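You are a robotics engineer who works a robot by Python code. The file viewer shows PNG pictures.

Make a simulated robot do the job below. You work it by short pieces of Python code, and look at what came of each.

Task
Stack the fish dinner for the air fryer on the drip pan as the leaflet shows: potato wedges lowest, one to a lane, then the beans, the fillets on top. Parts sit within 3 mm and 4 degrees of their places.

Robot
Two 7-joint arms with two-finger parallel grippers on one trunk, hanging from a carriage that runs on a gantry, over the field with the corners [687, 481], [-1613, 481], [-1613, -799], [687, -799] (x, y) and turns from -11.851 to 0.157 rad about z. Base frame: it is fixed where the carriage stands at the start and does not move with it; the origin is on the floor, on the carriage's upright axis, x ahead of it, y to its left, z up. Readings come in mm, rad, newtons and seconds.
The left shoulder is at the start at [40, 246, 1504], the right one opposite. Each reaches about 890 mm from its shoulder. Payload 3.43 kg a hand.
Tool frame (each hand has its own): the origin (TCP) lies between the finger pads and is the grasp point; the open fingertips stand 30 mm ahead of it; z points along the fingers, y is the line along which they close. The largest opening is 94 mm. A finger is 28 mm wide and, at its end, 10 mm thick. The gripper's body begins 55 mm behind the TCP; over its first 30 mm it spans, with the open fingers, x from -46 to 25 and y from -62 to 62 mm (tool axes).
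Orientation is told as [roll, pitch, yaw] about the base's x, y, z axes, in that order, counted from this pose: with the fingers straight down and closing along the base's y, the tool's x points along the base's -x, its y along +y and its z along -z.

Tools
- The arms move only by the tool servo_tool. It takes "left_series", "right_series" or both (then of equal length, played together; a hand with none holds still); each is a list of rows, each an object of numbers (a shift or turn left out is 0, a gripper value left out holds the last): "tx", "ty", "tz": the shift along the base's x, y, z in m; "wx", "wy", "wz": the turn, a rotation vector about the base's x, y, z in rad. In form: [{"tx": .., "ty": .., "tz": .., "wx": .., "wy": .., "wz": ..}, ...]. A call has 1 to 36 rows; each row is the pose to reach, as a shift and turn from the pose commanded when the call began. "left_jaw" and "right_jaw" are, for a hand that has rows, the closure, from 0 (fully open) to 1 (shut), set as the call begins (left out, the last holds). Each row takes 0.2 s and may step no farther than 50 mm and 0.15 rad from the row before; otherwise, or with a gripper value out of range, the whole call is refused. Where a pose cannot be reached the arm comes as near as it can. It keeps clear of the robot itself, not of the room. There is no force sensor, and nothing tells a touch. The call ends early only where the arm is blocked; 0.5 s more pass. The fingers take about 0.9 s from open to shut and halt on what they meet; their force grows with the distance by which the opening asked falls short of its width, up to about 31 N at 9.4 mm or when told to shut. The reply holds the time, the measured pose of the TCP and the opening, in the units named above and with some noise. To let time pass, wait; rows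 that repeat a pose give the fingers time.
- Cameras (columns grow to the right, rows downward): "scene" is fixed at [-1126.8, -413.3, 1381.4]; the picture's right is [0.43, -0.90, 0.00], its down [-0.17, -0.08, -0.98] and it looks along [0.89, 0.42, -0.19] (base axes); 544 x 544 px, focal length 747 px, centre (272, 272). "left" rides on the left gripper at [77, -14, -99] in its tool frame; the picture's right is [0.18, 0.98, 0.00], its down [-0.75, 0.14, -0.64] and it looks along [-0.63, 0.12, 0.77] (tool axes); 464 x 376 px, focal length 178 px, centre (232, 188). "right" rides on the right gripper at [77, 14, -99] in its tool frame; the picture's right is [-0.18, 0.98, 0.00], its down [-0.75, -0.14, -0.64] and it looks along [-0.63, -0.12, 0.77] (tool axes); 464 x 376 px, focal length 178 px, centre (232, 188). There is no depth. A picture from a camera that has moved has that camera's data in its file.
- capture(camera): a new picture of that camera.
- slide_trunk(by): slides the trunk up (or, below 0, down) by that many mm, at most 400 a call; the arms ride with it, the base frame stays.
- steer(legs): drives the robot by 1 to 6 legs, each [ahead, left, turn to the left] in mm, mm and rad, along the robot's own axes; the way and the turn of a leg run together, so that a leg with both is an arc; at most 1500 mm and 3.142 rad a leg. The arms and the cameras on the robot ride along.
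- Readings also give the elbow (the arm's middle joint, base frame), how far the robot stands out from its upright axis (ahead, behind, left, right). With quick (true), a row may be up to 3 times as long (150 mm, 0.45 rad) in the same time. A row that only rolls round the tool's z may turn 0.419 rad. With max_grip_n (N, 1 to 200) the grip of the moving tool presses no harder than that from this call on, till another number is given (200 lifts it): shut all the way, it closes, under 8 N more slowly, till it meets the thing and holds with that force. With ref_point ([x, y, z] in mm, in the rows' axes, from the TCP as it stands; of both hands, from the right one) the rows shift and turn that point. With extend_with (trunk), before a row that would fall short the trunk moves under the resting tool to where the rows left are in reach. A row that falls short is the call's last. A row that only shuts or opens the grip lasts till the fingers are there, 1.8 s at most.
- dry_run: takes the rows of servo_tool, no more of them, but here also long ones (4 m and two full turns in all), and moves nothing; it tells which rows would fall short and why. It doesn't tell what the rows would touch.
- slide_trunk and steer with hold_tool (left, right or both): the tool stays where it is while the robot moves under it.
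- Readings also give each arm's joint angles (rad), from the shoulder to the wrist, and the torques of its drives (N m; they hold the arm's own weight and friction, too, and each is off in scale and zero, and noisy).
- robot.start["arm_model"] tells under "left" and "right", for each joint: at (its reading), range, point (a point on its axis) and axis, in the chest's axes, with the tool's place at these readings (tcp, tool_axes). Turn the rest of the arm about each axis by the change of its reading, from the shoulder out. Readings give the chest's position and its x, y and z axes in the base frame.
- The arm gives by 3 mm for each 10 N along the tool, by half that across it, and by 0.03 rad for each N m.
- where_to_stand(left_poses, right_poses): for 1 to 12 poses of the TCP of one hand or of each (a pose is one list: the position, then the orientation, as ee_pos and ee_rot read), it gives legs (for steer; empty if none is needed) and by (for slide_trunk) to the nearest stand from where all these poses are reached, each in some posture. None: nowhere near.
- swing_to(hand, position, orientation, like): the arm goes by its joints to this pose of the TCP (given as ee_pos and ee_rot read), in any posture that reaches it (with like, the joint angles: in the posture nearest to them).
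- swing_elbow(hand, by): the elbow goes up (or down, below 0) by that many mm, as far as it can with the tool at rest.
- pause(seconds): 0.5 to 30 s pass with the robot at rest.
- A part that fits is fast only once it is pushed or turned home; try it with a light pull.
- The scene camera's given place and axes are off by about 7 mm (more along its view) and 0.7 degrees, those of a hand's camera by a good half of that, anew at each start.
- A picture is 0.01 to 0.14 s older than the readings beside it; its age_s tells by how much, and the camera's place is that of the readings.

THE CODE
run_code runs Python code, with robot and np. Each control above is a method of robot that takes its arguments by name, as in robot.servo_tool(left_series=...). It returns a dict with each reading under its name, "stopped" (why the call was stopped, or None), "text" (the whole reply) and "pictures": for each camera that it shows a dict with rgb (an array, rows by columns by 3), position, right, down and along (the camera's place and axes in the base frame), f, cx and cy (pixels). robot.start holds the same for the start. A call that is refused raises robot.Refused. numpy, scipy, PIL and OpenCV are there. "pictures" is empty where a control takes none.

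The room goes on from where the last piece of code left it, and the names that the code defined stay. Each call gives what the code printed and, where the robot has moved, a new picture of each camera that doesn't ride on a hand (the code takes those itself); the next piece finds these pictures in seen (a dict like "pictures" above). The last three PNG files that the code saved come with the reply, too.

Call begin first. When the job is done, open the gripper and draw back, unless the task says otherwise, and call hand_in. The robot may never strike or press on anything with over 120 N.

Request:
begin()

```text
The code runs in /workdir/runs/start0.
time: 0.0
left_ee_pos: [351.1, 413.4, 1199.0]
left_ee_rot: [0.0, 0.001, 0.0]
left_finger_gap: 94.2
left_joint angles: [-0.567, 2.039, 0.159, 2.171, -0.981, 0.082, 2.368]
left_joint torques: [10.15, 10.55, 6.74, -0.65, -0.1, 0.15, -0.13]
left_elbow: [150.7, 547.0, 1621.0]
right_ee_pos: [459.0, 55.9, 1135.2]
right_ee_rot: [-0.001, 0.0, 0.001]
right_finger_gap: 93.9
right_joint angles: [0.457, -0.169, -0.775, 1.51, 0.503, -2.002, 0.305]
right_joint torques: [19.28, -11.05, 1.81, 6.66, -0.18, 0.1, 0.01]
right_elbow: [206.0, -169.2, 1219.2]
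trunk travel left (down, up): [-737.0, 44.0]
robot x, y, heading: [-0.0, 0.5, -0.001]
stands out: [509.0, 94.0, 630.0, 312.0]
chest position: [-0.7, -0.7, 1505.6]
chest axes: [[1.0, 0.0, 0.0], [0.0, 1.0, 0.0], [0.0, 0.0, 1.0]]
at 0 s; pictures: scene
```

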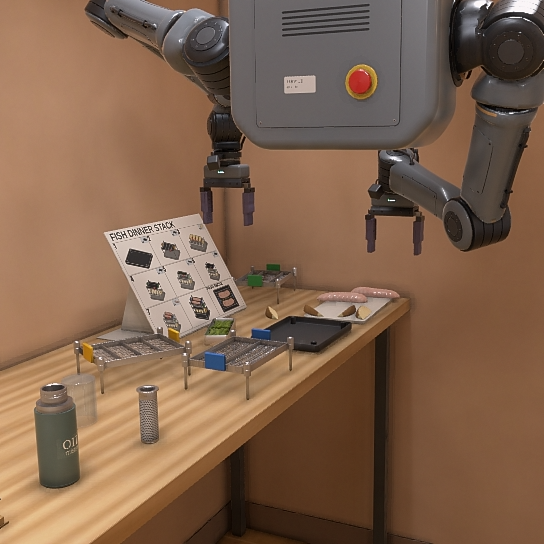

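```python
from PIL import Image
import json
print({k:v for k,v in robot.start.items() if k not in('pictures','text')})
def save(p,name,s=2):
    im=Image.fromarray(p['rgb']); im=im.resize((im.width*s,im.height*s),Image.LANCZOS); im.save(name)
r=robot.capture(camera='left'); L=r['pictures']['left']; save(L,'l.png')
print({k:v for k,v in L.items() if k!='rgb'})
r=robot.capture(camera='right'); R=r['pictures']['right']; save(R,'r.png')
print({k:v for k,v in R.items() if k!='rgb'})
S=robot.start['pictures']['scene']
Image.fromarray(S['rgb']).crop((60,200,420,420)).resize((1440,880),Image.LANCZOS).save('s.png')
```

```text
{'stopped': None, 'time': 0.0, 'left_ee_pos': [351.1, 413.4, 1199.0], 'left_ee_rot': [0.0, 0.001, 0.0], 'left_finger_gap': 94.2, 'left_joint angles': [-0.567, 2.039, 0.159, 2.171, -0.981, 0.082, 2.368], 'left_joint torques': [10.15, 10.55, 6.74, -0.65, -0.1, 0.15, -0.13], 'left_elbow': [150.7, 547.0, 1621.0], 'right_ee_pos': [459.0, 55.9, 1135.2], 'right_ee_rot': [-0.001, 0.0, 0.001], 'right_finger_gap': 93.9, 'right_joint angles': [0.457, -0.169, -0.775, 1.51, 0.503, -2.002, 0.305], 'right_joint torques': [19.28, -11.05, 1.81, 6.66, -0.18, 0.1, 0.01], 'right_elbow': [206.0, -169.2, 1219.2], 'trunk travel left (down, up)': [-737.0, 44.0], 'robot x, y, heading': [-0.0, 0.5, -0.001], 'stands out': [509.0, 94.0, 630.0, 312.0], 'chest position': [-0.7, -0.7, 1505.6], 'chest axes': [[1.0, 0.0, 0.0], [0.0, 1.0, 0.0], [0.0, 0.0, 1.0]], 'arm_model': {'left': {'at': [-0.56793, 2.03837, 0.15935, 2.17067, -0.98105, 0.08151, 2.36824], 'range': [[-1.15192, 2.96706], [-0.40143, 2.56563], [-2.56563, 2.56563], [0.03491, 2.51327], [-1.46608, 1.46608], [-2.00713, 2.00713], [-3.00197, 3.00197]], 'point': [[40.0, 173.2, 0.0], [40.0, 246.2, 0.0], [64.6, 336.9, 38.6], [150.5, 546.4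, 115.9], [346.4, 408.8, -38.5], [350.9, 413.3, -116.4], [350.9, 413.2, -171.4]], 'axis': [[0.0, -1.0, 0.0], [0.8431, 0.0, -0.5378], [-0.2424, -0.8927, -0.3799], [-0.3403, 0.445, -0.8284], [-0.713, -0.6965, -0.0812], [-0.6988, 0.7153, -0.0001], [0.0, 0.0002, 1.0]], 'slides': [False, False, False, False, False, False, False], 'tcp': [350.9, 413.2, -306.4], 'tool_axes': [[-1.0, -0.0003, 0.0], [-0.0003, 1.0, -0.0002], [0.0, -0.0002, -1.0]]}, 'right': {'at': [0.45728, -0.1693, -0.77545, 1.50919, 0.50248, -2.00137, 0.30578], 'range': [[-1.15192, 2.96706], [-0.40143, 2.56563], [-2.56563, 2.56563], [0.03491, 2.51327], [-1.46608, 1.46608], [-2.00713, 2.00713], [-3.00197, 3.00197]], 'point': [[40.0, -173.2, 0.0], [40.0, -246.2, 0.0], [84.2, -229.1, -89.9], [205.9, -167.5, -286.5], [392.2, 34.3, -211.3], [459.9, 55.7, -178.7], [459.9, 55.6, -233.7]], 'axis': [[0.0, -1.0, 0.0], [-0.8972, 0.0, -0.4416], [0.4353, 0.1684, -0.8844], [0.6812, -0.7039, 0.2012], [0.3982, 0.1257, -0.9086], [0.3011, -0.9536, 0.0001], [0.0002, 0.0, -1.0]], 'slides': [False, False, False, False, False, False, False], 'tcp': [460.0, 55.6, -368.7], 'tool_axes': [[-1.0, -0.0001, -0.0002], [-0.0001, 1.0, 0.0], [0.0002, 0.0, -1.0]]}}}
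{'position': array([ 273.1,  398.8, 1297.7]), 'right': array([-1.841e-01,  9.829e-01, -9.000e-04]), 'down': array([0.7528, 0.1416, 0.6429]), 'along': array([ 0.6321,  0.1177, -0.7659]), 'f': 178.2, 'cx': 232.0, 'cy': 188.0, 'age_s': 0.042}
{'position': array([ 382.4,   71.8, 1237.2]), 'right': array([1.861e-01, 9.825e-01, 7.000e-04]), 'down': array([ 0.7526, -0.143 ,  0.6428]), 'along': array([ 0.6317, -0.1191, -0.7661]), 'f': 178.2, 'cx': 232.0, 'cy': 188.0, 'age_s': 0.018}
at 0 s; pictures: l.png, r.png, s.png
```

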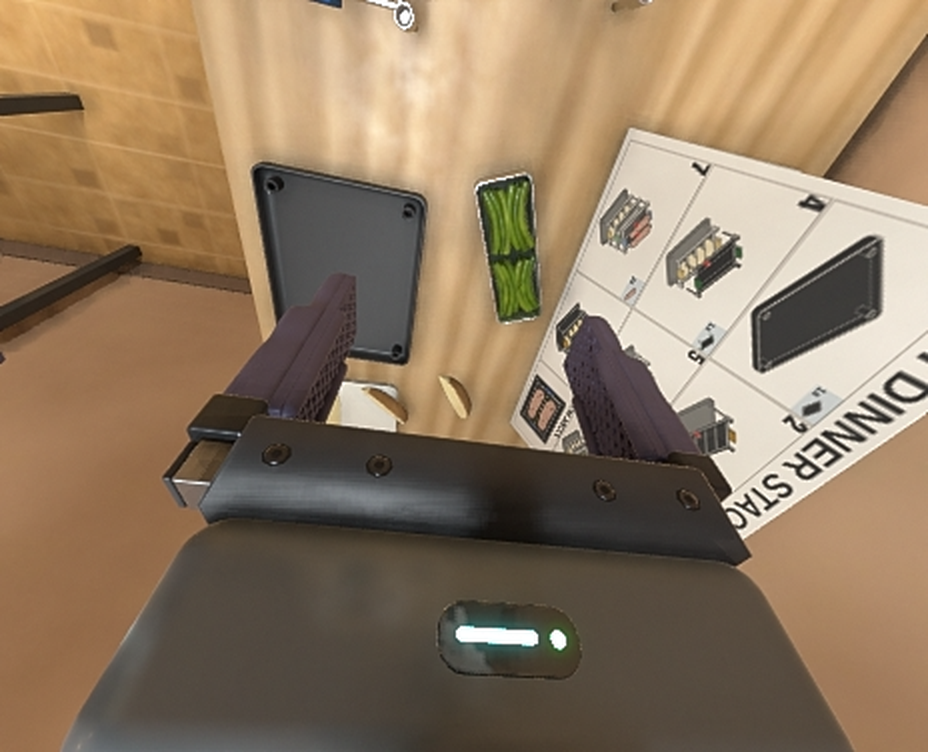

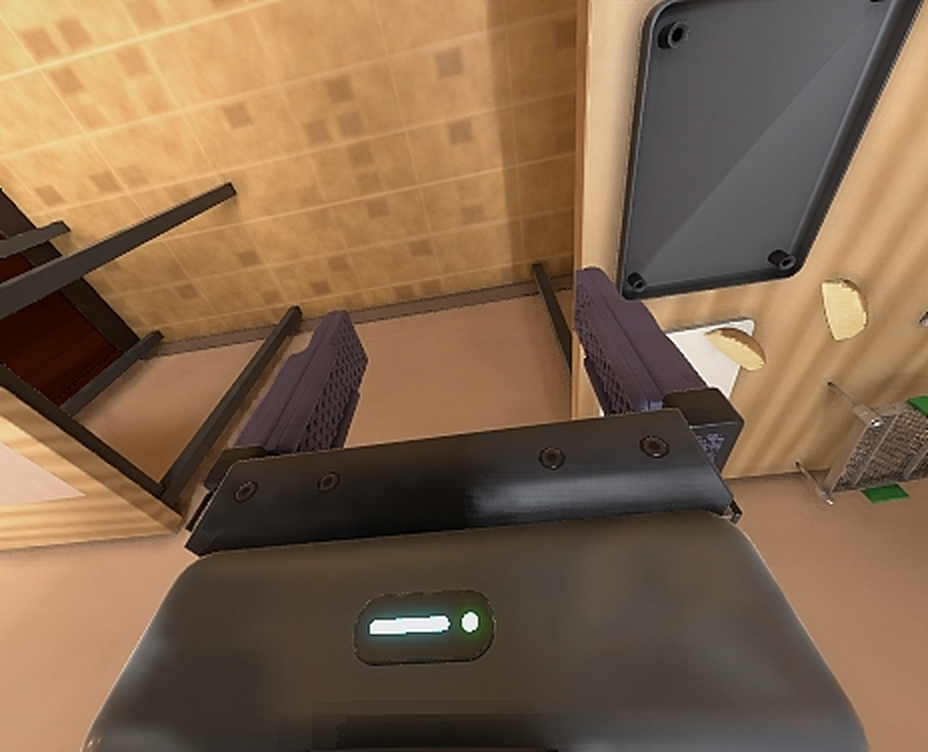

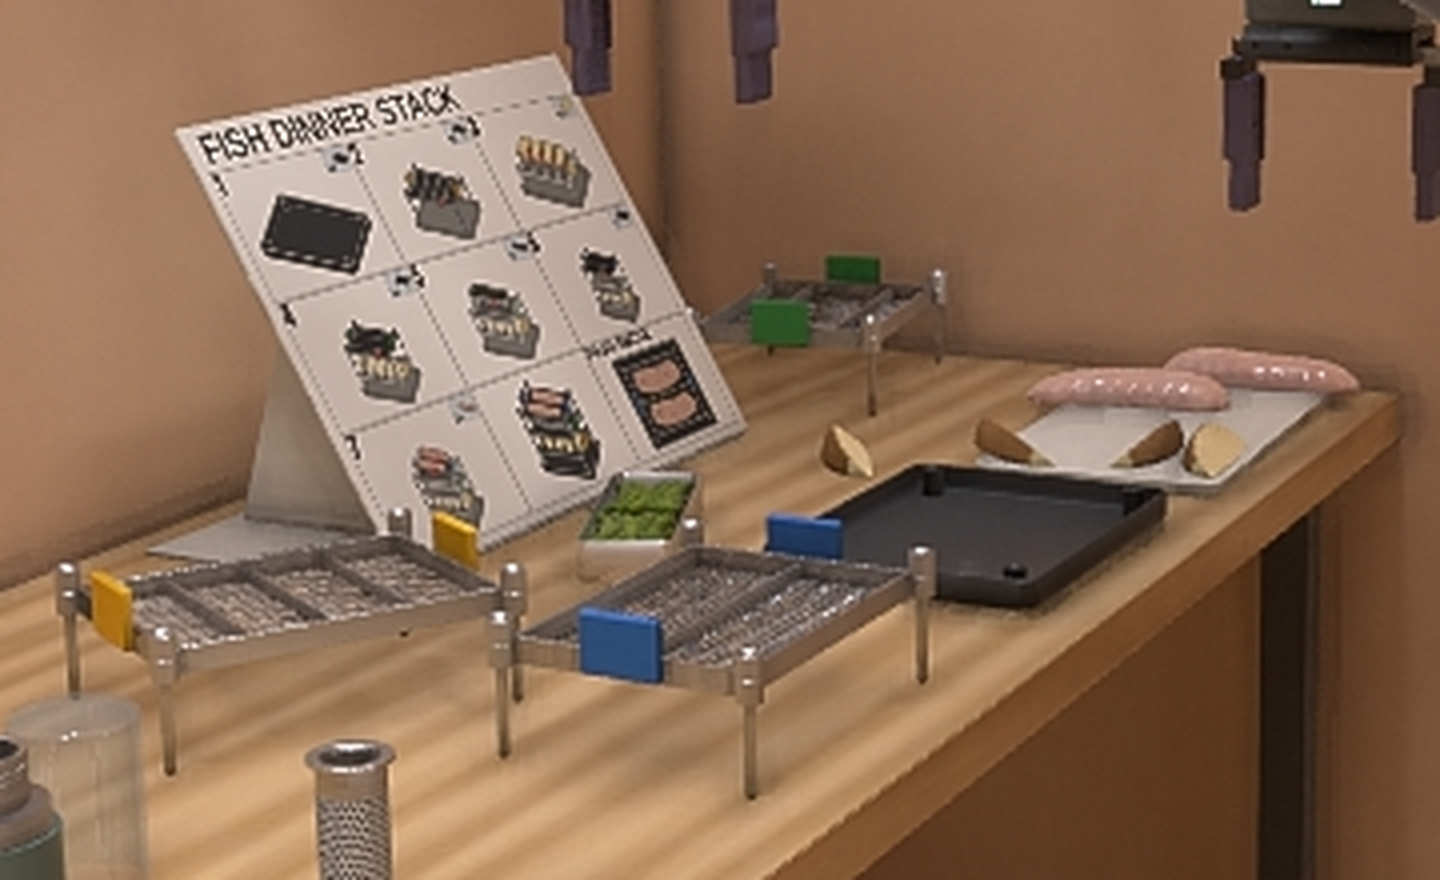

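```python
def ray(P,u,v):
    d=np.array(P['along'])+np.array(P['right'])*(u-P['cx'])/P['f']+np.array(P['down'])*(v-P['cy'])/P['f']
    return np.array(P['position'],float),d/np.linalg.norm(d)
def tri(obs):
    A=np.zeros((3,3));b=np.zeros(3);rs=[]
    for P,u,v in obs:
        o,d=ray(P,u,v);M=np.eye(3)-np.outer(d,d);A+=M;b+=M@o;rs.append((o,M))
    x=np.linalg.solve(A,b)
    return x.round(1),[round(float(np.linalg.norm(M@(x-o))),1) for o,M in rs]
def onz(P,u,v,z):
    o,d=ray(P,u,v);return (o+d*(z-o[2])/d[2]).round(1)
def proj(P,X):
    d=np.array(X,float)-np.array(P['position']);z=d@np.array(P['along'])
    return np.array([P['cx']+P['f']*(d@np.array(P['right']))/z,P['cy']+P['f']*(d@np.array(P['down']))/z]).T
print({k:v for k,v in S.items() if k!='rgb'})
print(tri([(L,273/2,184/2),(R,675/2,35/2)]))
print(tri([(L,398/2,353/2),(R,783/2,261/2)]))
print(tri([(L,398/2,353/2),(R,783/2,261/2),(S,60+932/4,200+475/4)]))
print(tri([(L,273/2,184/2),(R,675/2,35/2),(S,60+1015/4,200+570/4)]))
print('leaf',tri([(L,632/2,128/2),(S,60+400/4,200+572/4)]), tri([(L,510/2,420/2),(S,60+747/4,200+430/4)]))
```

```text
{'position': array([-1126.8,  -413.3,  1381.4]), 'right': array([ 0.4304, -0.9027,  0.    ]), 'down': array([-0.1748, -0.0833, -0.9811]), 'along': array([ 0.8856,  0.4222, -0.1937]), 'f': 747.3, 'cx': 272.0, 'cy': 272.0, 'age_s': 0.118}
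(array([389.6, 221.8, 893.2]), [1.9, 1.9])
(array([583.2, 361.4, 889.3]), [1.9, 1.9])
(array([585.9, 355.6, 888.3]), [6.0, 6.8, 11.5])
(array([391.9, 216.2, 893.1]), [5.4, 6.1, 10.0])
leaf (array([283.7, 558.3, 879.5]), [7.1, 7.1]) (array([722. , 557.7, 863.8]), [8.5, 8.5])
at 0 s; pictures: none, as the robot has not moved
```

```python
def s4(u,v,z): return onz(S,60+u/4,200+v/4,z)
for n,(u,v) in dict(yfoot1=(76,695),yfoot2=(170,772),yfoot3=(518,700),yfoot4=(404,633),bfoot1=(503,757),bfoot2=(750,797),bfoot3=(922,682),gfoot1=(872,414),gfoot2=(939,362),wedge1=(848,473),tabcorner=(1398,395),tabedge=(950,760),beans=(630,590)).items():
    print(n,s4(u,v,870))
print('bottle',onz(S,58,478,870),'strainer',onz(S,150,440,870),'cup',onz(S,82,420,870))
print('leaftop',tri([(L,928/2,205/2),(S,60+200/4,200+175/4)]))
for uv in [(177,130),(555,55)]:
    o,d=ray(S,60+uv[0]/4,200+uv[1]/4)
    for y in (650,700,750): print(uv,(o+d*(y-o[1])/d[1]).round())
print(robot.start['text'])
```

```text
yfoot1 [ 46.1 593.  870. ]
yfoot2 [-24.9 476.6 870. ]
yfoot3 [138.8 380.2 870. ]
yfoot4 [208.6 497.5 870. ]
bfoot1 [ 62.6 341.8 870. ]
bfoot2 [ 66.4 207.  870. ]
bfoot3 [255.7 202.4 870. ]
gfoot1 [791.5 481.9 870. ]
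gfoot2 [971.4 507.9 870. ]
wedge1 [631.6 425.  870. ]
tabcorner [1015.5  152.4  870. ]
tabedge [153.4 141.6 870. ]
beans [334.2 424.3 870. ]
bottle [-339.9  311.4  870. ] strainer [-168.8  266.7  870. ] cup [-149.4  423.9  870. ]
leaftop (array([ 275. ,  665.3, 1097.9]), [13.0, 13.0])
(177, 130) [ 222.  650. 1142.]
(177, 130) [ 285.  700. 1130.]
(177, 130) [ 349.  750. 1119.]
(555, 55) [ 635.  650. 1140.]
(555, 55) [ 718.  700. 1129.]
(555, 55) [ 801.  750. 1118.]
time: 0.0
left_ee_pos: [351.1, 413.4, 1199.0]
left_ee_rot: [0.0, 0.001, 0.0]
left_finger_gap: 94.2
left_joint angles: [-0.567, 2.039, 0.159, 2.171, -0.981, 0.082, 2.368]
left_joint torques: [10.15, 10.55, 6.74, -0.65, -0.1, 0.15, -0.13]
left_elbow: [150.7, 547.0, 1621.0]
right_ee_pos: [459.0, 55.9, 1135.2]
right_ee_rot: [-0.001, 0.0, 0.001]
right_finger_gap: 93.9
right_joint angles: [0.457, -0.169, -0.775, 1.51, 0.503, -2.002, 0.305]
right_joint torques: [19.28, -11.05, 1.81, 6.66, -0.18, 0.1, 0.01]
right_elbow: [206.0, -169.2, 1219.2]
trunk travel left (down, up): [-737.0, 44.0]
robot x, y, heading: [-0.0, 0.5, -0.001]
stands out: [509.0, 94.0, 630.0, 312.0]
chest position: [-0.7, -0.7, 1505.6]
chest axes: [[1.0, 0.0, 0.0], [0.0, 1.0, 0.0], [0.0, 0.0, 1.0]]
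at 0 s; pictures: none, as the robot has not moved
```

```python
from scipy.spatial.transform import Rotation as Ro
import cv2
R0=np.diag([-1.,1,-1])
def rpy2R(r): return Ro.from_euler('xyz',r).as_matrix()@R0
def R2rpy(M): return Ro.from_matrix(M@R0.T).as_euler('xyz')
ST={k:v for k,v in robot.start.items() if k not in('pictures','text')}
def upd(r):
    for k,v in r.items():
        if k not in('pictures','text'): ST[k]=v
    if r.get('stopped'): print('STOPPED:',r['stopped'])
    return r
def pose(h): return np.array(ST[h+'_ee_pos'],float),rpy2R(ST[h+'_ee_rot'])
def mkrows(h,p,M,n=None,step=35,astep=0.11):
    p0,M0=pose(h)
    dp=np.array(p,float)-p0; w=Ro.from_matrix(M@M0.T).as_rotvec()
    if n is None: n=max(1,int(np.ceil(max(np.linalg.norm(dp)/step,np.linalg.norm(w)/astep))))
    return [dict(zip(('tx','ty','tz','wx','wy','wz'),map(float,np.r_[dp*i/n/1000,w*i/n]))) for i in range(1,n+1)]
def show(h=None):
    for a in ([h] if h else ['left','right']):
        print(a,ST[a+'_ee_pos'],ST[a+'_ee_rot'],'gap',ST[a+'_finger_gap'],'elb',ST[a+'_elbow'],'q',ST[a+'_joint angles'])
def asM(h,o):
    if o is None: return pose(h)[1]
    o=np.array(o,float)
    return o if o.shape==(3,3) else rpy2R(o)
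def move(h,p,o=None,step=35,astep=0.11,quiet=False,**kw):
    rows=mkrows(h,p,asM(h,o),step=step,astep=astep)
    r=upd(robot.servo_tool(**{h+'_series':rows},**kw))
    if not quiet: show(h)
    return r
def dry(h,p,o=None):
    rows=mkrows(h,p,asM(h,o))
    r=robot.dry_run(**{h+'_series':rows}); print(r['text']); return r
PICS={}
def cap(h,name=None,s=2):
    r=upd(robot.capture(camera=h));P=r['pictures'][h]
    P['tcp']=pose(h) if h!='scene' else None
    if name: PICS[name]=P; save(P,name+'.png',s)
    return P
dry('left',[520,440,1120],[np.radians(55),0,0])
```

```text
left hand would fall short: row 6, 7, 8, 9 (row 6: joint 1, 2 at its end (1 is at the shoulder); short by 17.0 mm and 0.087 rad; another posture of the arm reaches the last pose; with extend_with the robot looks for a place from which the rows are in reach)
at 0 s; pictures: scene
```

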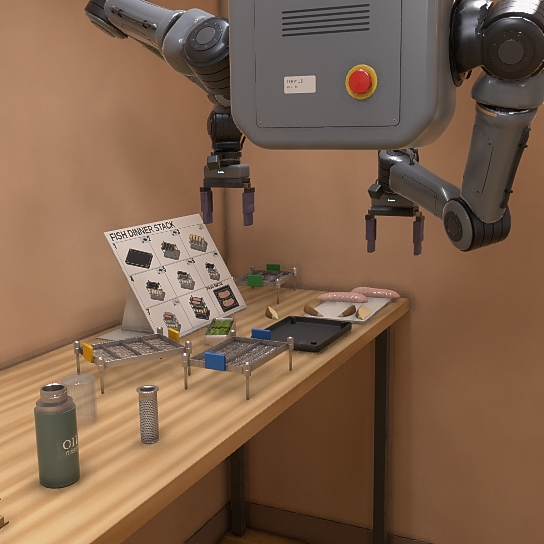

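```python
AM=robot.start['arm_model']
def fk(h,q,full=False):
    m=AM[h];Rm=np.eye(3);t=np.zeros(3);pts=[]
    for i in range(7):
        a=np.array(m['axis'][i]);a=a/np.linalg.norm(a);p=np.array(m['point'][i])
        pts.append(Rm@p+t)
        Ri=Ro.from_rotvec(a*(q[i]-m['at'][i])).as_matrix()
        t=Rm@(p-Ri@p)+t;Rm=Rm@Ri
    P=Rm@np.array(m['tcp'])+t;M=Rm@np.array(m['tool_axes']).T
    return (P,M,pts) if full else (P,M)
def chest(): return np.array(ST['chest position'],float),np.array(ST['chest axes'],float).T
print(fk('left',ST['left_joint angles'],True))
dry('right',[380,-150,1220],[0,0,-0.9])
```

```text
(array([ 350.96773994,  413.14802917, -306.11958278]), array([[-9.99999944e-01,  4.22974141e-04,  1.54827683e-04],
       [ 4.22962660e-04,  9.99999973e-01, -7.40908133e-05],
       [-1.54919012e-04, -7.40253228e-05, -1.00000001e+00]]), [array([ 40. , 173.2,   0. ]), array([ 40. , 246.2,   0. ]), array([ 64.59477139, 336.87114534,  38.67105665]), array([150.49001391, 546.30581293, 116.15316636]), array([346.39678921, 408.68981167, -38.2239744 ]), array([ 350.93834615,  413.22410643, -116.11957397]), array([ 350.94681869,  413.13103144, -171.11958547])])
right hand would fall short: row 1, 2, 3, 4, 5, 6, 7, 8, 9 (row 1: the arm would meet the robot's body; short by 13.0 mm and 0.052 rad; another posture of the arm reaches the last pose; with extend_with the robot looks for a place from which the rows are in reach)
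at 0 s; pictures: scene
```

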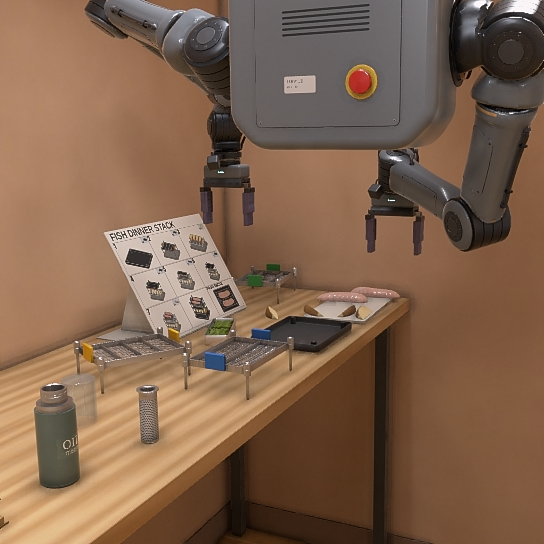

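```python
from scipy.optimize import least_squares
def ik_chest(h,P,M,q0,wq=0.02,qref=None):
    rg=np.array(AM[h]['range']);mid=rg.mean(1);half=(rg[:,1]-rg[:,0])/2
    def f(q):
        p,m=fk(h,q)
        e=np.r_[(p-P)/100,Ro.from_matrix(m@M.T).as_rotvec()*2]
        if qref is None: return np.r_[e,wq*((q-mid)/half)**3]
        return np.r_[e,wq*(q-qref)]
    s=least_squares(f,np.clip(q0,rg[:,0]+1e-3,rg[:,1]-1e-3),bounds=(rg[:,0],rg[:,1]),max_nfev=60)
    p,m,pts=fk(h,s.x,True)
    marg=np.min(np.minimum(s.x-rg[:,0],rg[:,1]-s.x))
    return s.x,np.linalg.norm(s.fun[:6]),marg,pts[3]
import time
t=time.time()
for h,sg in(('left',1),('right',-1)):
  for P,yaw in (([400,250*sg,-330],0),([450,110*sg,-450],0),([450,110*sg,-450],sg*1.57),([450,110*sg,-450],-sg*1.57)):
    q,e,mg,el=ik_chest(h,np.array(P),rpy2R([0,0,yaw]),np.array([0.3,1.0,0,1.5,0,0,0]))
    print(h,P,yaw,q.round(2),round(e,3),round(mg,2),el.round())
print(time.time()-t)
```

```text
left [400, 250, -330] 0 [-0.05  0.    0.01  2.22  0.   -2.01 -0.01] 0.38 0.0 [  54.  247. -340.]
left [450, 110, -450] 0 [ 0.18  0.04 -0.48  1.71  0.41 -1.87  0.07] 0.0 0.14 [ 126.  246. -329.]
left [450, 110, -450] 1.57 [ 0.19  0.06 -0.51  1.7   0.48 -1.87  1.6 ] 0.0 0.13 [ 130.  250. -328.]
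left [450, 110, -450] -1.57 [ 0.17  0.03 -0.45  1.71  0.35 -1.86 -1.46] 0.0 0.14 [ 124.  243. -330.]
right [400, -250, -330] 0 [-0.05  0.    0.01  2.22  0.   -2.01 -0.01] 0.38 0.0 [  54. -247. -340.]
right [450, -110, -450] 0 [ 0.18  0.04 -0.48  1.71  0.41 -1.87  0.07] 0.0 0.14 [ 127. -246. -329.]
right [450, -110, -450] -1.57 [ 0.19  0.06 -0.51  1.7   0.48 -1.87  1.6 ] 0.0 0.13 [ 130. -250. -328.]
right [450, -110, -450] 1.57 [ 0.17  0.03 -0.45  1.71  0.35 -1.86 -1.46] 0.0 0.14 [ 124. -243. -330.]
0.7858564853668213
at 0 s; pictures: none, as the robot has not moved
```

```python
def family(h,P,M,q2s=(0,0.3,0.6,0.9,1.2,1.5,1.8)):
    rg=np.array(AM[h]['range']);out=[];q=np.array([0.2,0.0,-0.4,1.7,0.4,-1.8,0.])
    for q2 in q2s:
        def f(q):
            p,m=fk(h,q);return np.r_[(p-P)/100,Ro.from_matrix(m@M.T).as_rotvec()*2,q[1]-q2]
        s=least_squares(f,q,max_nfev=60);q=s.x
        marg=np.min(np.minimum(q-rg[:,0],rg[:,1]-q))
        print('  ',q.round(2),round(np.linalg.norm(s.fun),3),round(marg,2),fk(h,q,True)[2][3].round())
for P in ([450,110,-450],[450,110,-550],[400,250,-330],[600,150,-450]):
    print(P);family('left',np.array(P),rpy2R([0,0,0]))
```

```text
[450, 110, -450]
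   [ 0.15 -0.   -0.39  1.72  0.2  -1.86  0.2 ] 0.0 0.15 [ 118.  234. -331.]
   [ 0.75  0.3  -1.41  1.42  1.85 -2.4  -0.63] 0.0 -0.39 [ 271.  317. -239.]
   [ 0.85  0.34 -1.56  1.44  1.96 -2.51 -0.61] 0.275 -0.5 [ 287.  330. -218.]
   [ 0.85  0.37 -1.56  1.5   1.98 -2.5  -0.6 ] 0.558 -0.51 [ 285.  341. -216.]
   [ 0.85  0.41 -1.57  1.54  1.99 -2.5  -0.59] 0.84 -0.52 [ 283.  351. -214.]
   [ 0.85  0.44 -1.57  1.58  2.   -2.49 -0.59] 1.124 -0.54 [ 280.  361. -212.]
   [ 0.85  0.47 -1.57  1.62  2.02 -2.49 -0.59] 1.408 -0.55 [ 278.  370. -210.]
[450, 110, -550]
   [ 0.27 -0.   -0.2   1.29 -1.21 -1.51  1.4 ] 0.0 0.26 [ 159.  240. -319.]
   [ 0.64  0.3  -0.94  1.22 -1.39 -0.89  2.11] 0.0 0.07 [ 253.  322. -255.]
   [ 0.94  0.42 -1.51  1.34 -1.18 -0.5   2.37] 0.203 0.29 [ 301.  355. -189.]
   [ 0.93  0.48 -1.51  1.41 -1.12 -0.5   2.35] 0.472 0.34 [ 294.  374. -188.]
   [ 0.92  0.53 -1.51  1.48 -1.07 -0.5   2.33] 0.742 0.4 [ 286.  390. -186.]
   [ 0.91  0.58 -1.51  1.53 -1.02 -0.5   2.31] 1.014 0.45 [ 278.  406. -184.]
   [ 0.89  0.63 -1.51  1.58 -0.96 -0.5   2.29] 1.286 0.5 [ 269.  420. -182.]
[400, 250, -330]
   [ 0.07 -0.    0.01  2.16 -0.   -2.23 -0.01] 0.0 -0.22 [  95.  247. -336.]
   [ 0.12  0.3  -0.26  2.15  0.52 -2.25 -0.18] 0.0 -0.25 [ 108.  339. -320.]
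   [ 0.3   0.6  -0.62  2.11  1.06 -2.35 -0.35] 0.0 -0.34 [ 150.  422. -269.]
   [ 0.99  0.86 -1.55  2.03  1.81 -2.62 -0.47] 0.045 -0.61 [ 245.  482. -134.]
   [ 0.99  0.89 -1.56  2.05  1.84 -2.61 -0.48] 0.33 -0.6 [ 239.  489. -131.]
   [ 0.99  0.92 -1.56  2.08  1.86 -2.61 -0.5 ] 0.615 -0.6 [ 233.  496. -127.]
   [ 0.99  0.94 -1.56  2.1   1.89 -2.6  -0.51] 0.9 -0.6 [ 227.  502. -123.]
[600, 150, -450]
   [ 0.55 -0.08 -0.14  1.13 -0.06 -1.69  0.23] 0.087 0.32 [ 242.  213. -272.]
   [ 0.54 -0.07 -0.2   1.16  0.03 -1.69  0.17] 0.378 0.32 [ 239.  218. -274.]
   [ 0.52 -0.04 -0.26  1.19  0.15 -1.69  0.1 ] 0.668 0.32 [ 235.  223. -278.]
   [ 0.51 -0.02 -0.34  1.23  0.29 -1.7   0.02] 0.956 0.3 [ 231.  231. -281.]
   [ 0.51  0.02 -0.44  1.27  0.5  -1.73 -0.11] 1.242 0.27 [ 229.  240. -283.]
   [ 1.01  0.28 -1.56  0.95  2.16 -2.8  -1.03] 1.379 -0.79 [ 323.  311. -178.]
   [ 1.01  0.32 -1.57  1.01  2.17 -2.79 -1.01] 1.646 -0.78 [ 320.  324. -177.]
at 0 s; pictures: none, as the robot has not moved
```

```python
rng=np.random.default_rng(0)
def multi(h,P,M,n=8):
    rg=np.array(AM[h]['range']);res=[]
    for i in range(n):
        q0=rg[:,0]+(rg[:,1]-rg[:,0])*rng.uniform(0.15,0.85,7)
        q,e,mg,el=ik_chest(h,np.array(P),M,q0,wq=0.05)
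        if e<0.03 and not any(np.abs(q-r[0]).max()<0.1 for r in res): res.append((q,mg,el))
    for q,mg,el in sorted(res,key=lambda r:-r[1]): print('  ',q.round(2),round(mg,2),el.round())
    return res
for P in ([450,110,-450],[450,110,-550],[400,250,-330],[600,150,-450]):
    print(P);multi('left',P,rpy2R([0,0,0]))
```

```text
[450, 110, -450]
   [ 1.37  0.41 -1.87  1.6  -1.19 -0.2   2.75] 0.26 [354. 355. -74.]
   [ 0.17  0.04 -0.48  1.71  0.41 -1.87  0.07] 0.14 [ 126.  246. -329.]
[450, 110, -550]
   [ 0.14 -0.03 -0.22  1.43 -0.52 -1.58  0.75] 0.37 [ 117.  227. -331.]
   [ 1.01  0.37 -1.61  1.3  -1.17 -0.43  2.42] 0.3 [ 316.  339. -176.]
[400, 250, -330]
   [ 1.78  0.87 -2.06  2.09 -1.22 -0.04  2.75] 0.24 [277. 487.  36.]
[600, 150, -450]
   [ 0.62 -0.08  0.    1.03 -0.74 -1.67  0.78] 0.32 [ 261.  219. -258.]
   [ 1.35  0.2  -1.83  0.83 -1.2   0.04  2.24] 0.26 [368. 283. -81.]
at 0 s; pictures: none, as the robot has not moved
```

```python
upd(robot.slide_trunk(by=40)); show()
p,M=pose('right')
r=dry('right',p+[20,-60,0],[0,0,-1.5])
```

```text
left [351.3, 413.7, 1236.9] [0.0, 0.001, 0.0] gap 94.2 elb [150.8, 546.1, 1659.2] q [-0.571, 2.039, 0.161, 2.169, -0.979, 0.082, 2.368]
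right [460.1, 56.1, 1175.3] [-0.001, 0.0, 0.001] gap 93.9 elb [203.5, -168.2, 1258.6] q [0.459, -0.169, -0.777, 1.508, 0.506, -2.002, 0.304]
every row is in reach
at 1 s; pictures: scene
```

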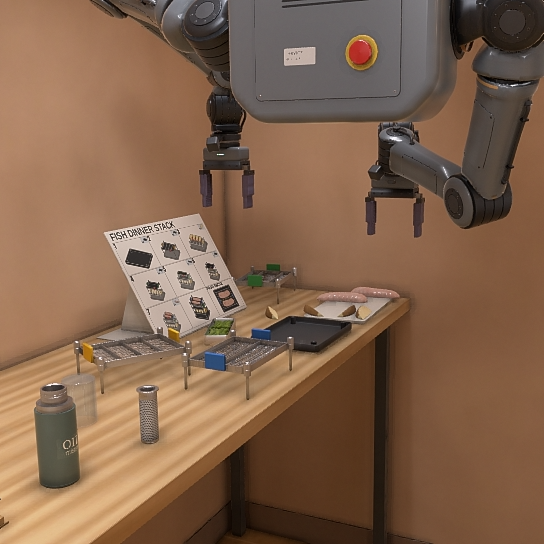

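```python
p,M=pose('right')
move('right',p+[20,-120,0],[0,0,-1.0])
cap('right','r');
```

```text
right [472.1, -18.2, 1174.9] [0.003, 0.002, -0.6] gap 93.9 elb [172.3, -181.6, 1236.7] q [0.328, -0.152, -0.482, 1.653, 0.058, -2.011, 1.052]
at 3 s; pictures: scene, r.png
```

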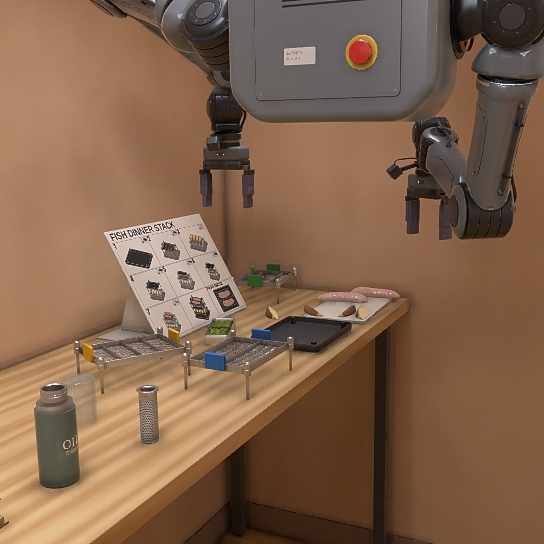

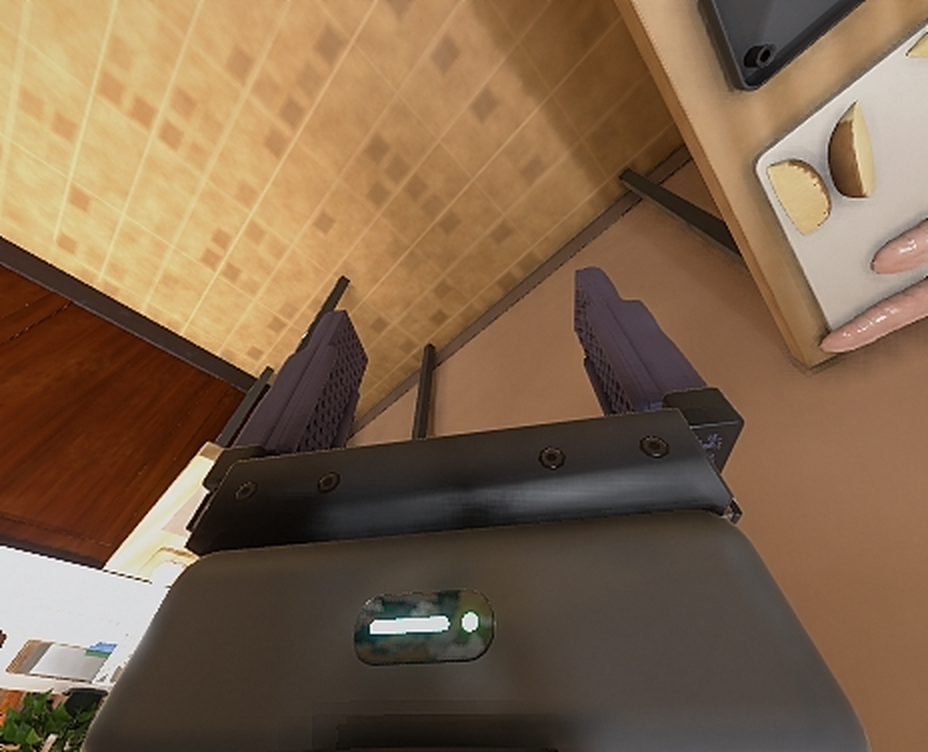

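```python
P=PICS['r']
for n,uv in dict(leg1=(343,277),leg2=(430,345),leg3=(268,370),wallA=(0,240),wallA2=(240,375),wallB=(500,295),wallB2=(680,155),legT=(625,175)).items(): print(n,onz(P,uv[0]/2,uv[1]/2,0))
r=robot.steer(legs=[[0,0,-0.6]]);upd(r);print(r['text'])
cap('right','r');cap('left','l');
```

```text
leg1 [ 503.1 -688.9    0. ]
leg2 [ 943.4 -690.9    0. ]
leg3 [  510.  -1319.8     0. ]
wallA [ -426.2 -1422.4     0. ]
wallA2 [  431.8 -1439.7     0. ]
wallB [ 979.4 -318.7    0. ]
wallB2 [1016.   384.4    0. ]
legT [945.9 237.2   0. ]
time: 4.8
left_ee_pos: [524.4, 140.8, 1237.0]
left_ee_rot: [-0.001, 0.003, -0.604]
left_finger_gap: 94.2
left_joint angles: [-0.574, 2.042, 0.162, 2.169, -0.979, 0.082, 2.37]
left_joint torques: [10.66, 9.76, 6.22, -0.47, -0.08, 0.06, -0.16]
left_elbow: [434.2, 363.9, 1663.0]
right_ee_pos: [379.3, -282.6, 1174.7]
right_ee_rot: [0.003, 0.001, -1.203]
right_finger_gap: 93.9
right_joint angles: [0.328, -0.154, -0.482, 1.653, 0.058, -2.011, 1.049]
right_joint torques: [18.66, -9.02, 0.82, 7.11, -0.14, 0.13, 0.07]
right_elbow: [40.1, -248.1, 1237.8]
trunk travel left (down, up): [-778.0, 3.0]
robot x, y, heading: [-0.2, -1.4, -0.607]
stands out: [523.0, 94.0, 630.0, 312.0]
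chest position: [0.5, -1.0, 1544.7]
chest axes: [[0.823, -0.5681, 0.0001], [0.5681, 0.823, -0.0002], [0.0001, 0.0003, 1.0]]
at 5 s; pictures: scene, r.png, l.png
```

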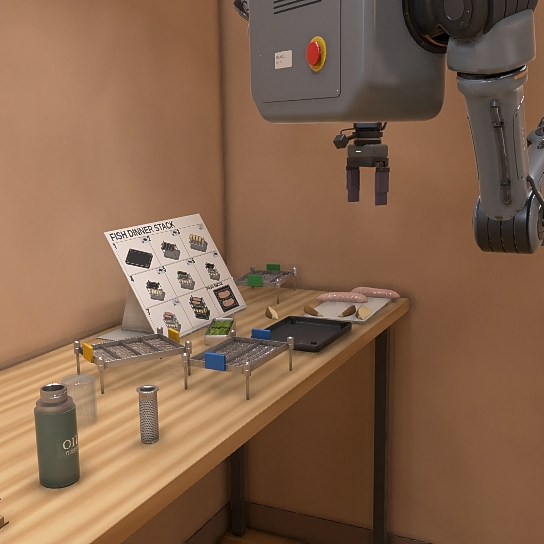

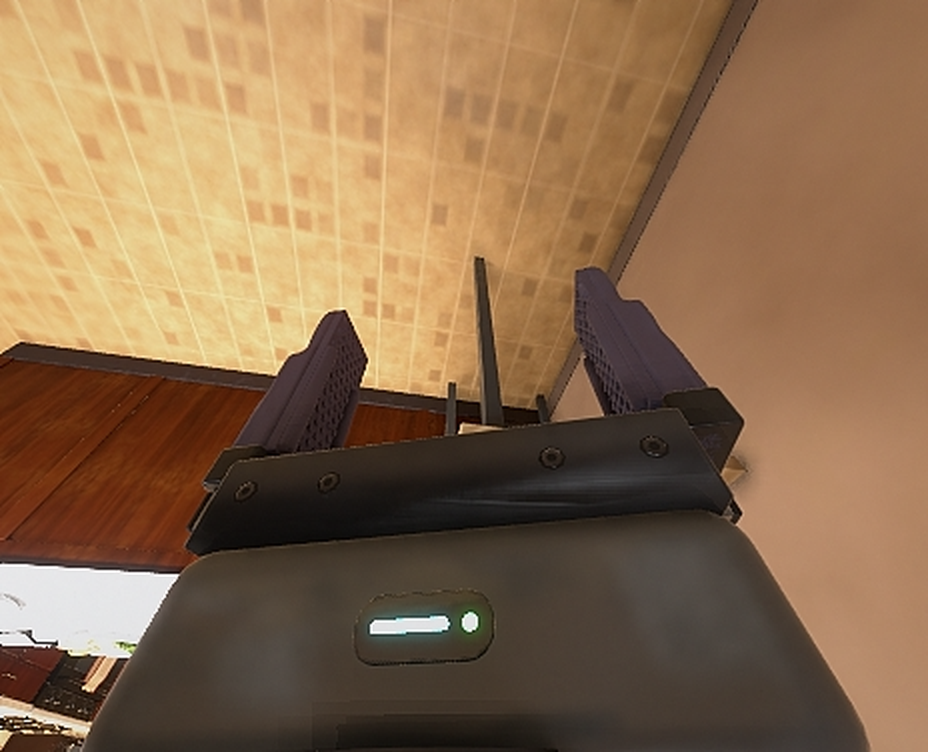

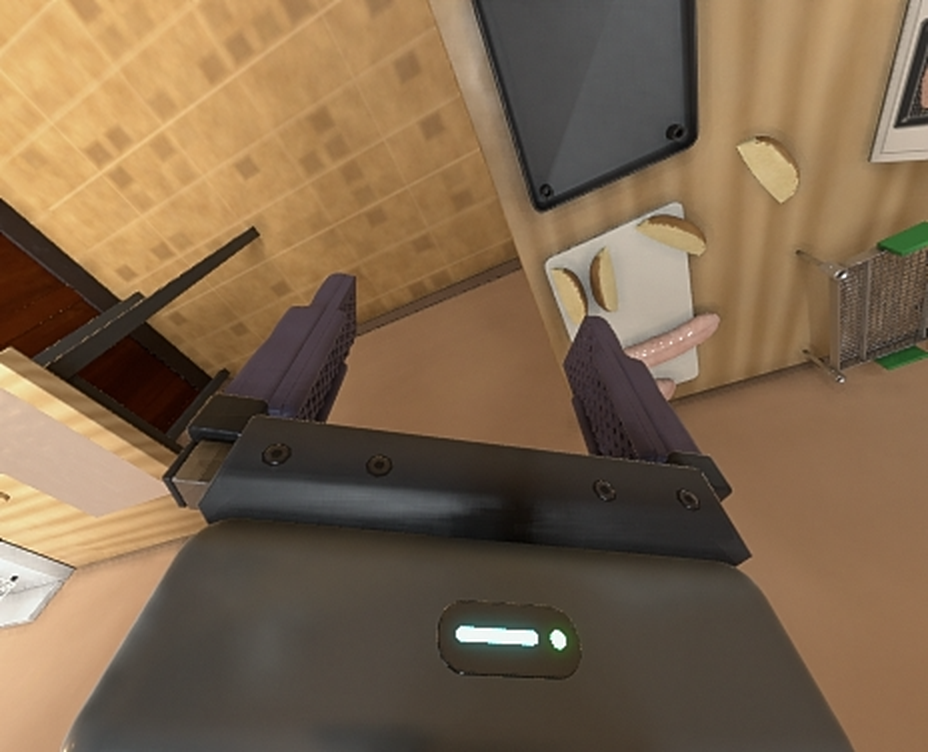

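```python
r=robot.steer(legs=[[0,0,-1.5],[0,0,-1.3]]);upd(r);print(r['text'])
cap('right','r');cap('left','l');
```

```text
time: 11.9
left_ee_pos: [-446.6, -305.8, 1238.0]
left_ee_rot: [0.0, 0.0, 2.877]
left_finger_gap: 94.2
left_joint angles: [-0.572, 2.04, 0.162, 2.169, -0.979, 0.082, 2.368]
left_joint torques: [10.58, 9.97, 6.34, -0.49, -0.07, 0.06, -0.16]
left_elbow: [-287.6, -487.8, 1662.1]
right_ee_pos: [-450.5, 139.6, 1174.4]
right_ee_rot: [0.005, 0.001, 2.278]
right_finger_gap: 93.9
right_joint angles: [0.328, -0.152, -0.483, 1.653, 0.058, -2.011, 1.049]
right_joint torques: [18.7, -8.69, 0.65, 6.85, -0.13, 0.11, 0.06]
right_elbow: [-119.3, 219.0, 1239.3]
trunk travel left (down, up): [-778.0, 3.0]
robot x, y, heading: [3.0, -0.7, 2.876]
stands out: [523.0, 94.0, 630.0, 312.0]
chest position: [0.5, -0.7, 1544.7]
chest axes: [[-0.9652, 0.2614, 0.0001], [-0.2614, -0.9652, -0.0001], [0.0, -0.0001, 1.0]]
at 12 s; pictures: scene, r.png, l.png
```

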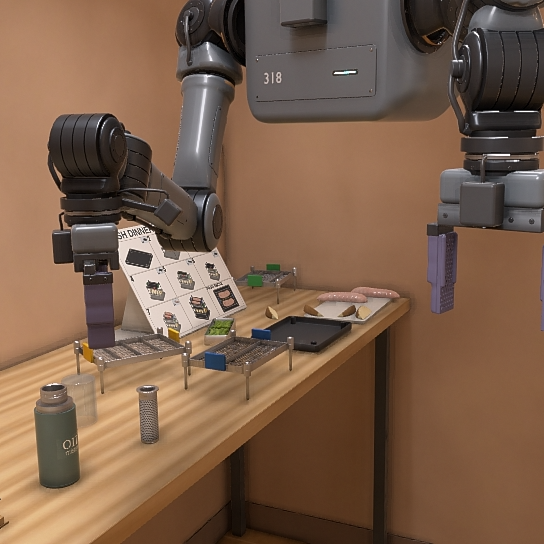

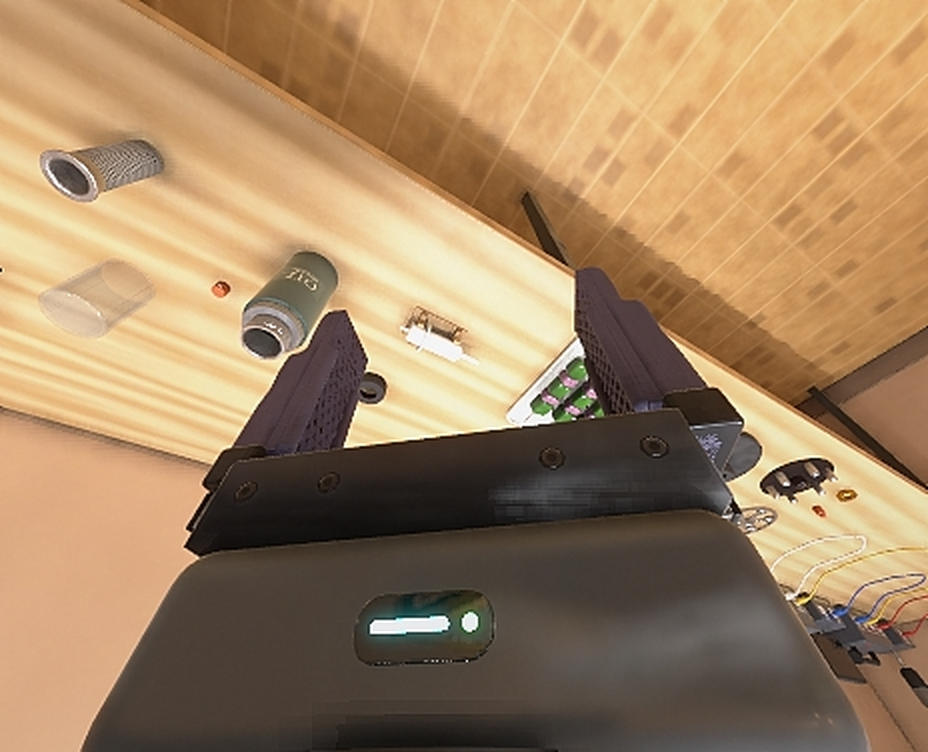

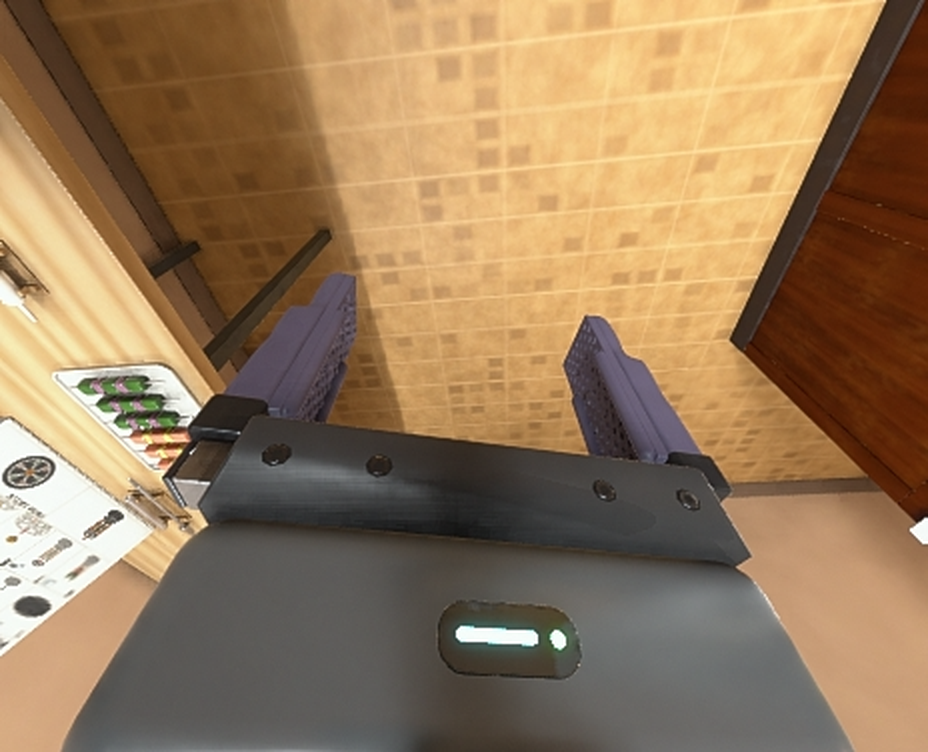

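```python
r=robot.steer(legs=[[0,0,np.pi/2-2.876],[-150,0,0]]);upd(r);print(r['text'])
cap('right','r1');cap('left','l1');
```

```text
time: 16.6
left_ee_pos: [-414.8, 200.7, 1237.8]
left_ee_rot: [-0.001, -0.001, 1.582]
left_finger_gap: 94.2
left_joint angles: [-0.572, 2.039, 0.161, 2.169, -0.979, 0.08, 2.368]
left_joint torques: [10.0, 10.88, 6.69, -0.72, -0.13, 0.16, -0.07]
left_elbow: [-544.6, 0.6, 1659.1]
right_ee_pos: [14.1, 326.0, 1174.3]
right_ee_rot: [0.002, -0.001, 0.982]
right_finger_gap: 93.9
right_joint angles: [0.328, -0.152, -0.483, 1.653, 0.058, -2.011, 1.051]
right_joint torques: [18.02, -9.57, 0.86, 6.98, -0.15, 0.12, 0.03]
right_elbow: [181.4, 30.8, 1241.0]
trunk travel left (down, up): [-778.0, 3.0]
robot x, y, heading: [2.5, -145.9, 1.586]
stands out: [523.0, 94.0, 630.0, 312.0]
chest position: [2.3, -146.3, 1544.2]
chest axes: [[-0.0101, 0.9999, -0.0001], [-0.9999, -0.0101, 0.0], [0.0, 0.0001, 1.0]]
at 17 s; pictures: scene, r1.png, l1.png
```

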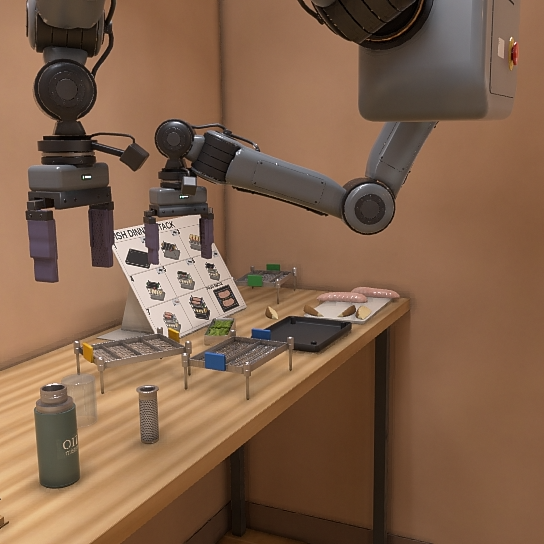

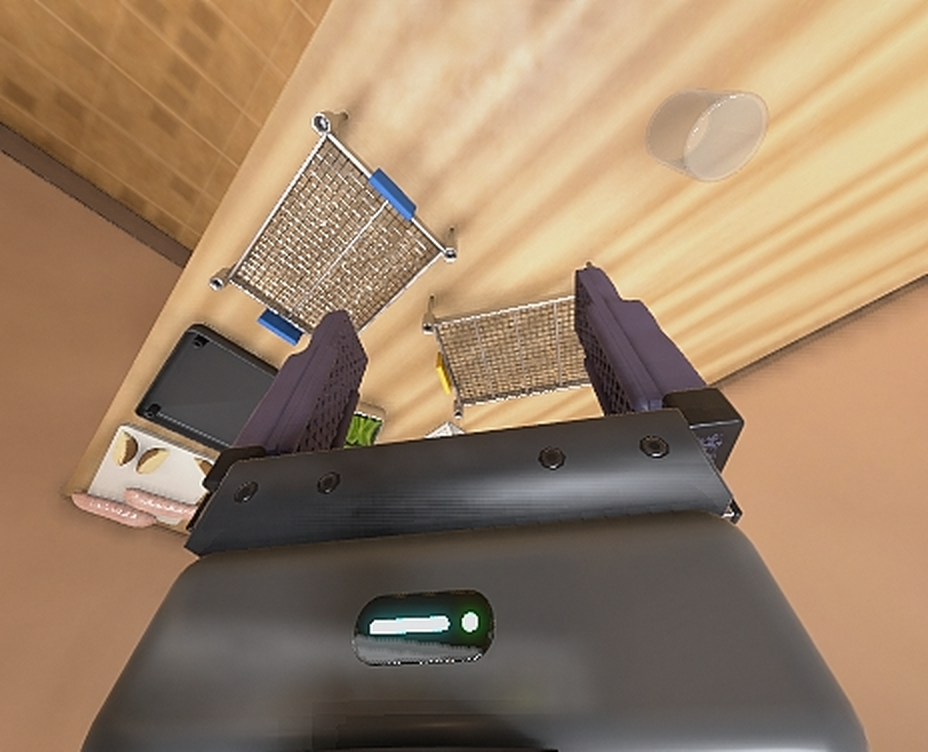

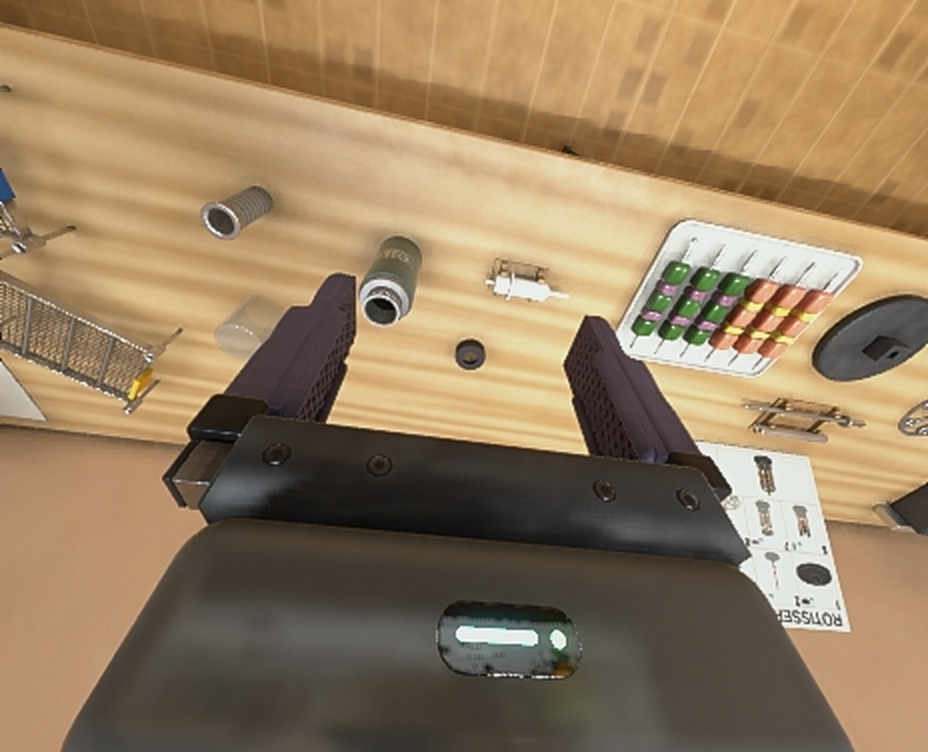

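```python
def steer_to(x,y,hd=np.pi/2,**kw):
    X,Y,H=ST['robot x, y, heading']
    cp,cR=chest(); X,Y=cp[:2]; H=np.arctan2(cR[1,0],cR[0,0])
    dx,dy=x-X,y-Y
    dh=(hd-H+np.pi)%(2*np.pi)-np.pi
    legs=[[float(dx*np.cos(H)+dy*np.sin(H)),float(-dx*np.sin(H)+dy*np.cos(H)),float(dh)]]
    r=upd(robot.steer(legs=legs,**kw)); print('robot',ST['robot x, y, heading'],ST['chest position']); return r
def ik(h,p,o,q0=None,wq=0.05):
    cp,cR=chest()
    q,e,mg,el=ik_chest(h,cR.T@(np.array(p)-cp),cR.T@asM(h,o),np.array(ST[h+'_joint angles'] if q0 is None else q0),wq=wq)
    return q,round(e,3),round(mg,2),(cR@el+cp).round()
QL=[0.3,0,-0.2,1.4,0,-1.7,0]
steer_to(400,-200)
H90=np.pi/2
q=ik('left',[200,320,1150],[0,0,H90],QL);print(q)
```

```text
robot [397.1, -202.4, 1.573] [395.5, -202.7, 1544.5]
(array([ 0.34841208,  0.04665537, -0.24158293,  1.61467074,  0.33028562,
       -1.96279642, -0.09635903]), np.float64(0.002), np.float64(0.04), array([ 141.,  -19., 1236.]))
at 19 s; pictures: scene
```

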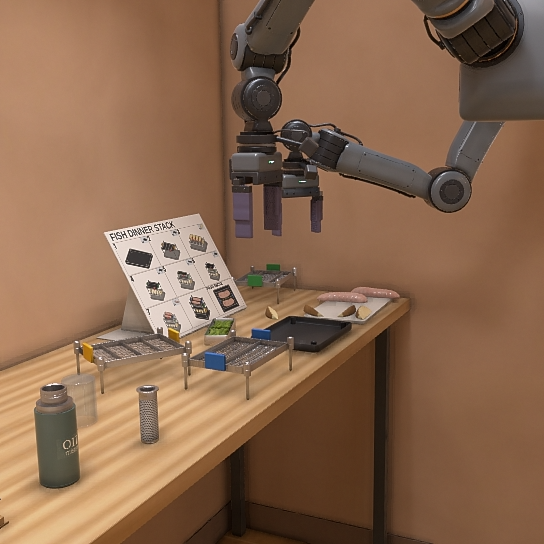

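```python
o=[0,-0.3,H90]
q=ik('left',[100,280,1170],o,QL);print(q)
try:
    r=upd(robot.swing_to(hand='left',position=[100,280,1170],orientation=o,like=list(map(float,q[0]))));print(r['text'])
except robot.Refused as e: print(e)
cap('left','l2');cap('right','r2');
```

```text
(array([ 0.09275841,  0.12585626, -0.05955325,  1.96809837,  0.55300423,
       -1.78289153, -0.46042215]), np.float64(0.001), np.float64(0.22), array([ 108., -101., 1212.]))
it found no way there; nothing moved
at 19 s; pictures: scene, l2.png, r2.png
```

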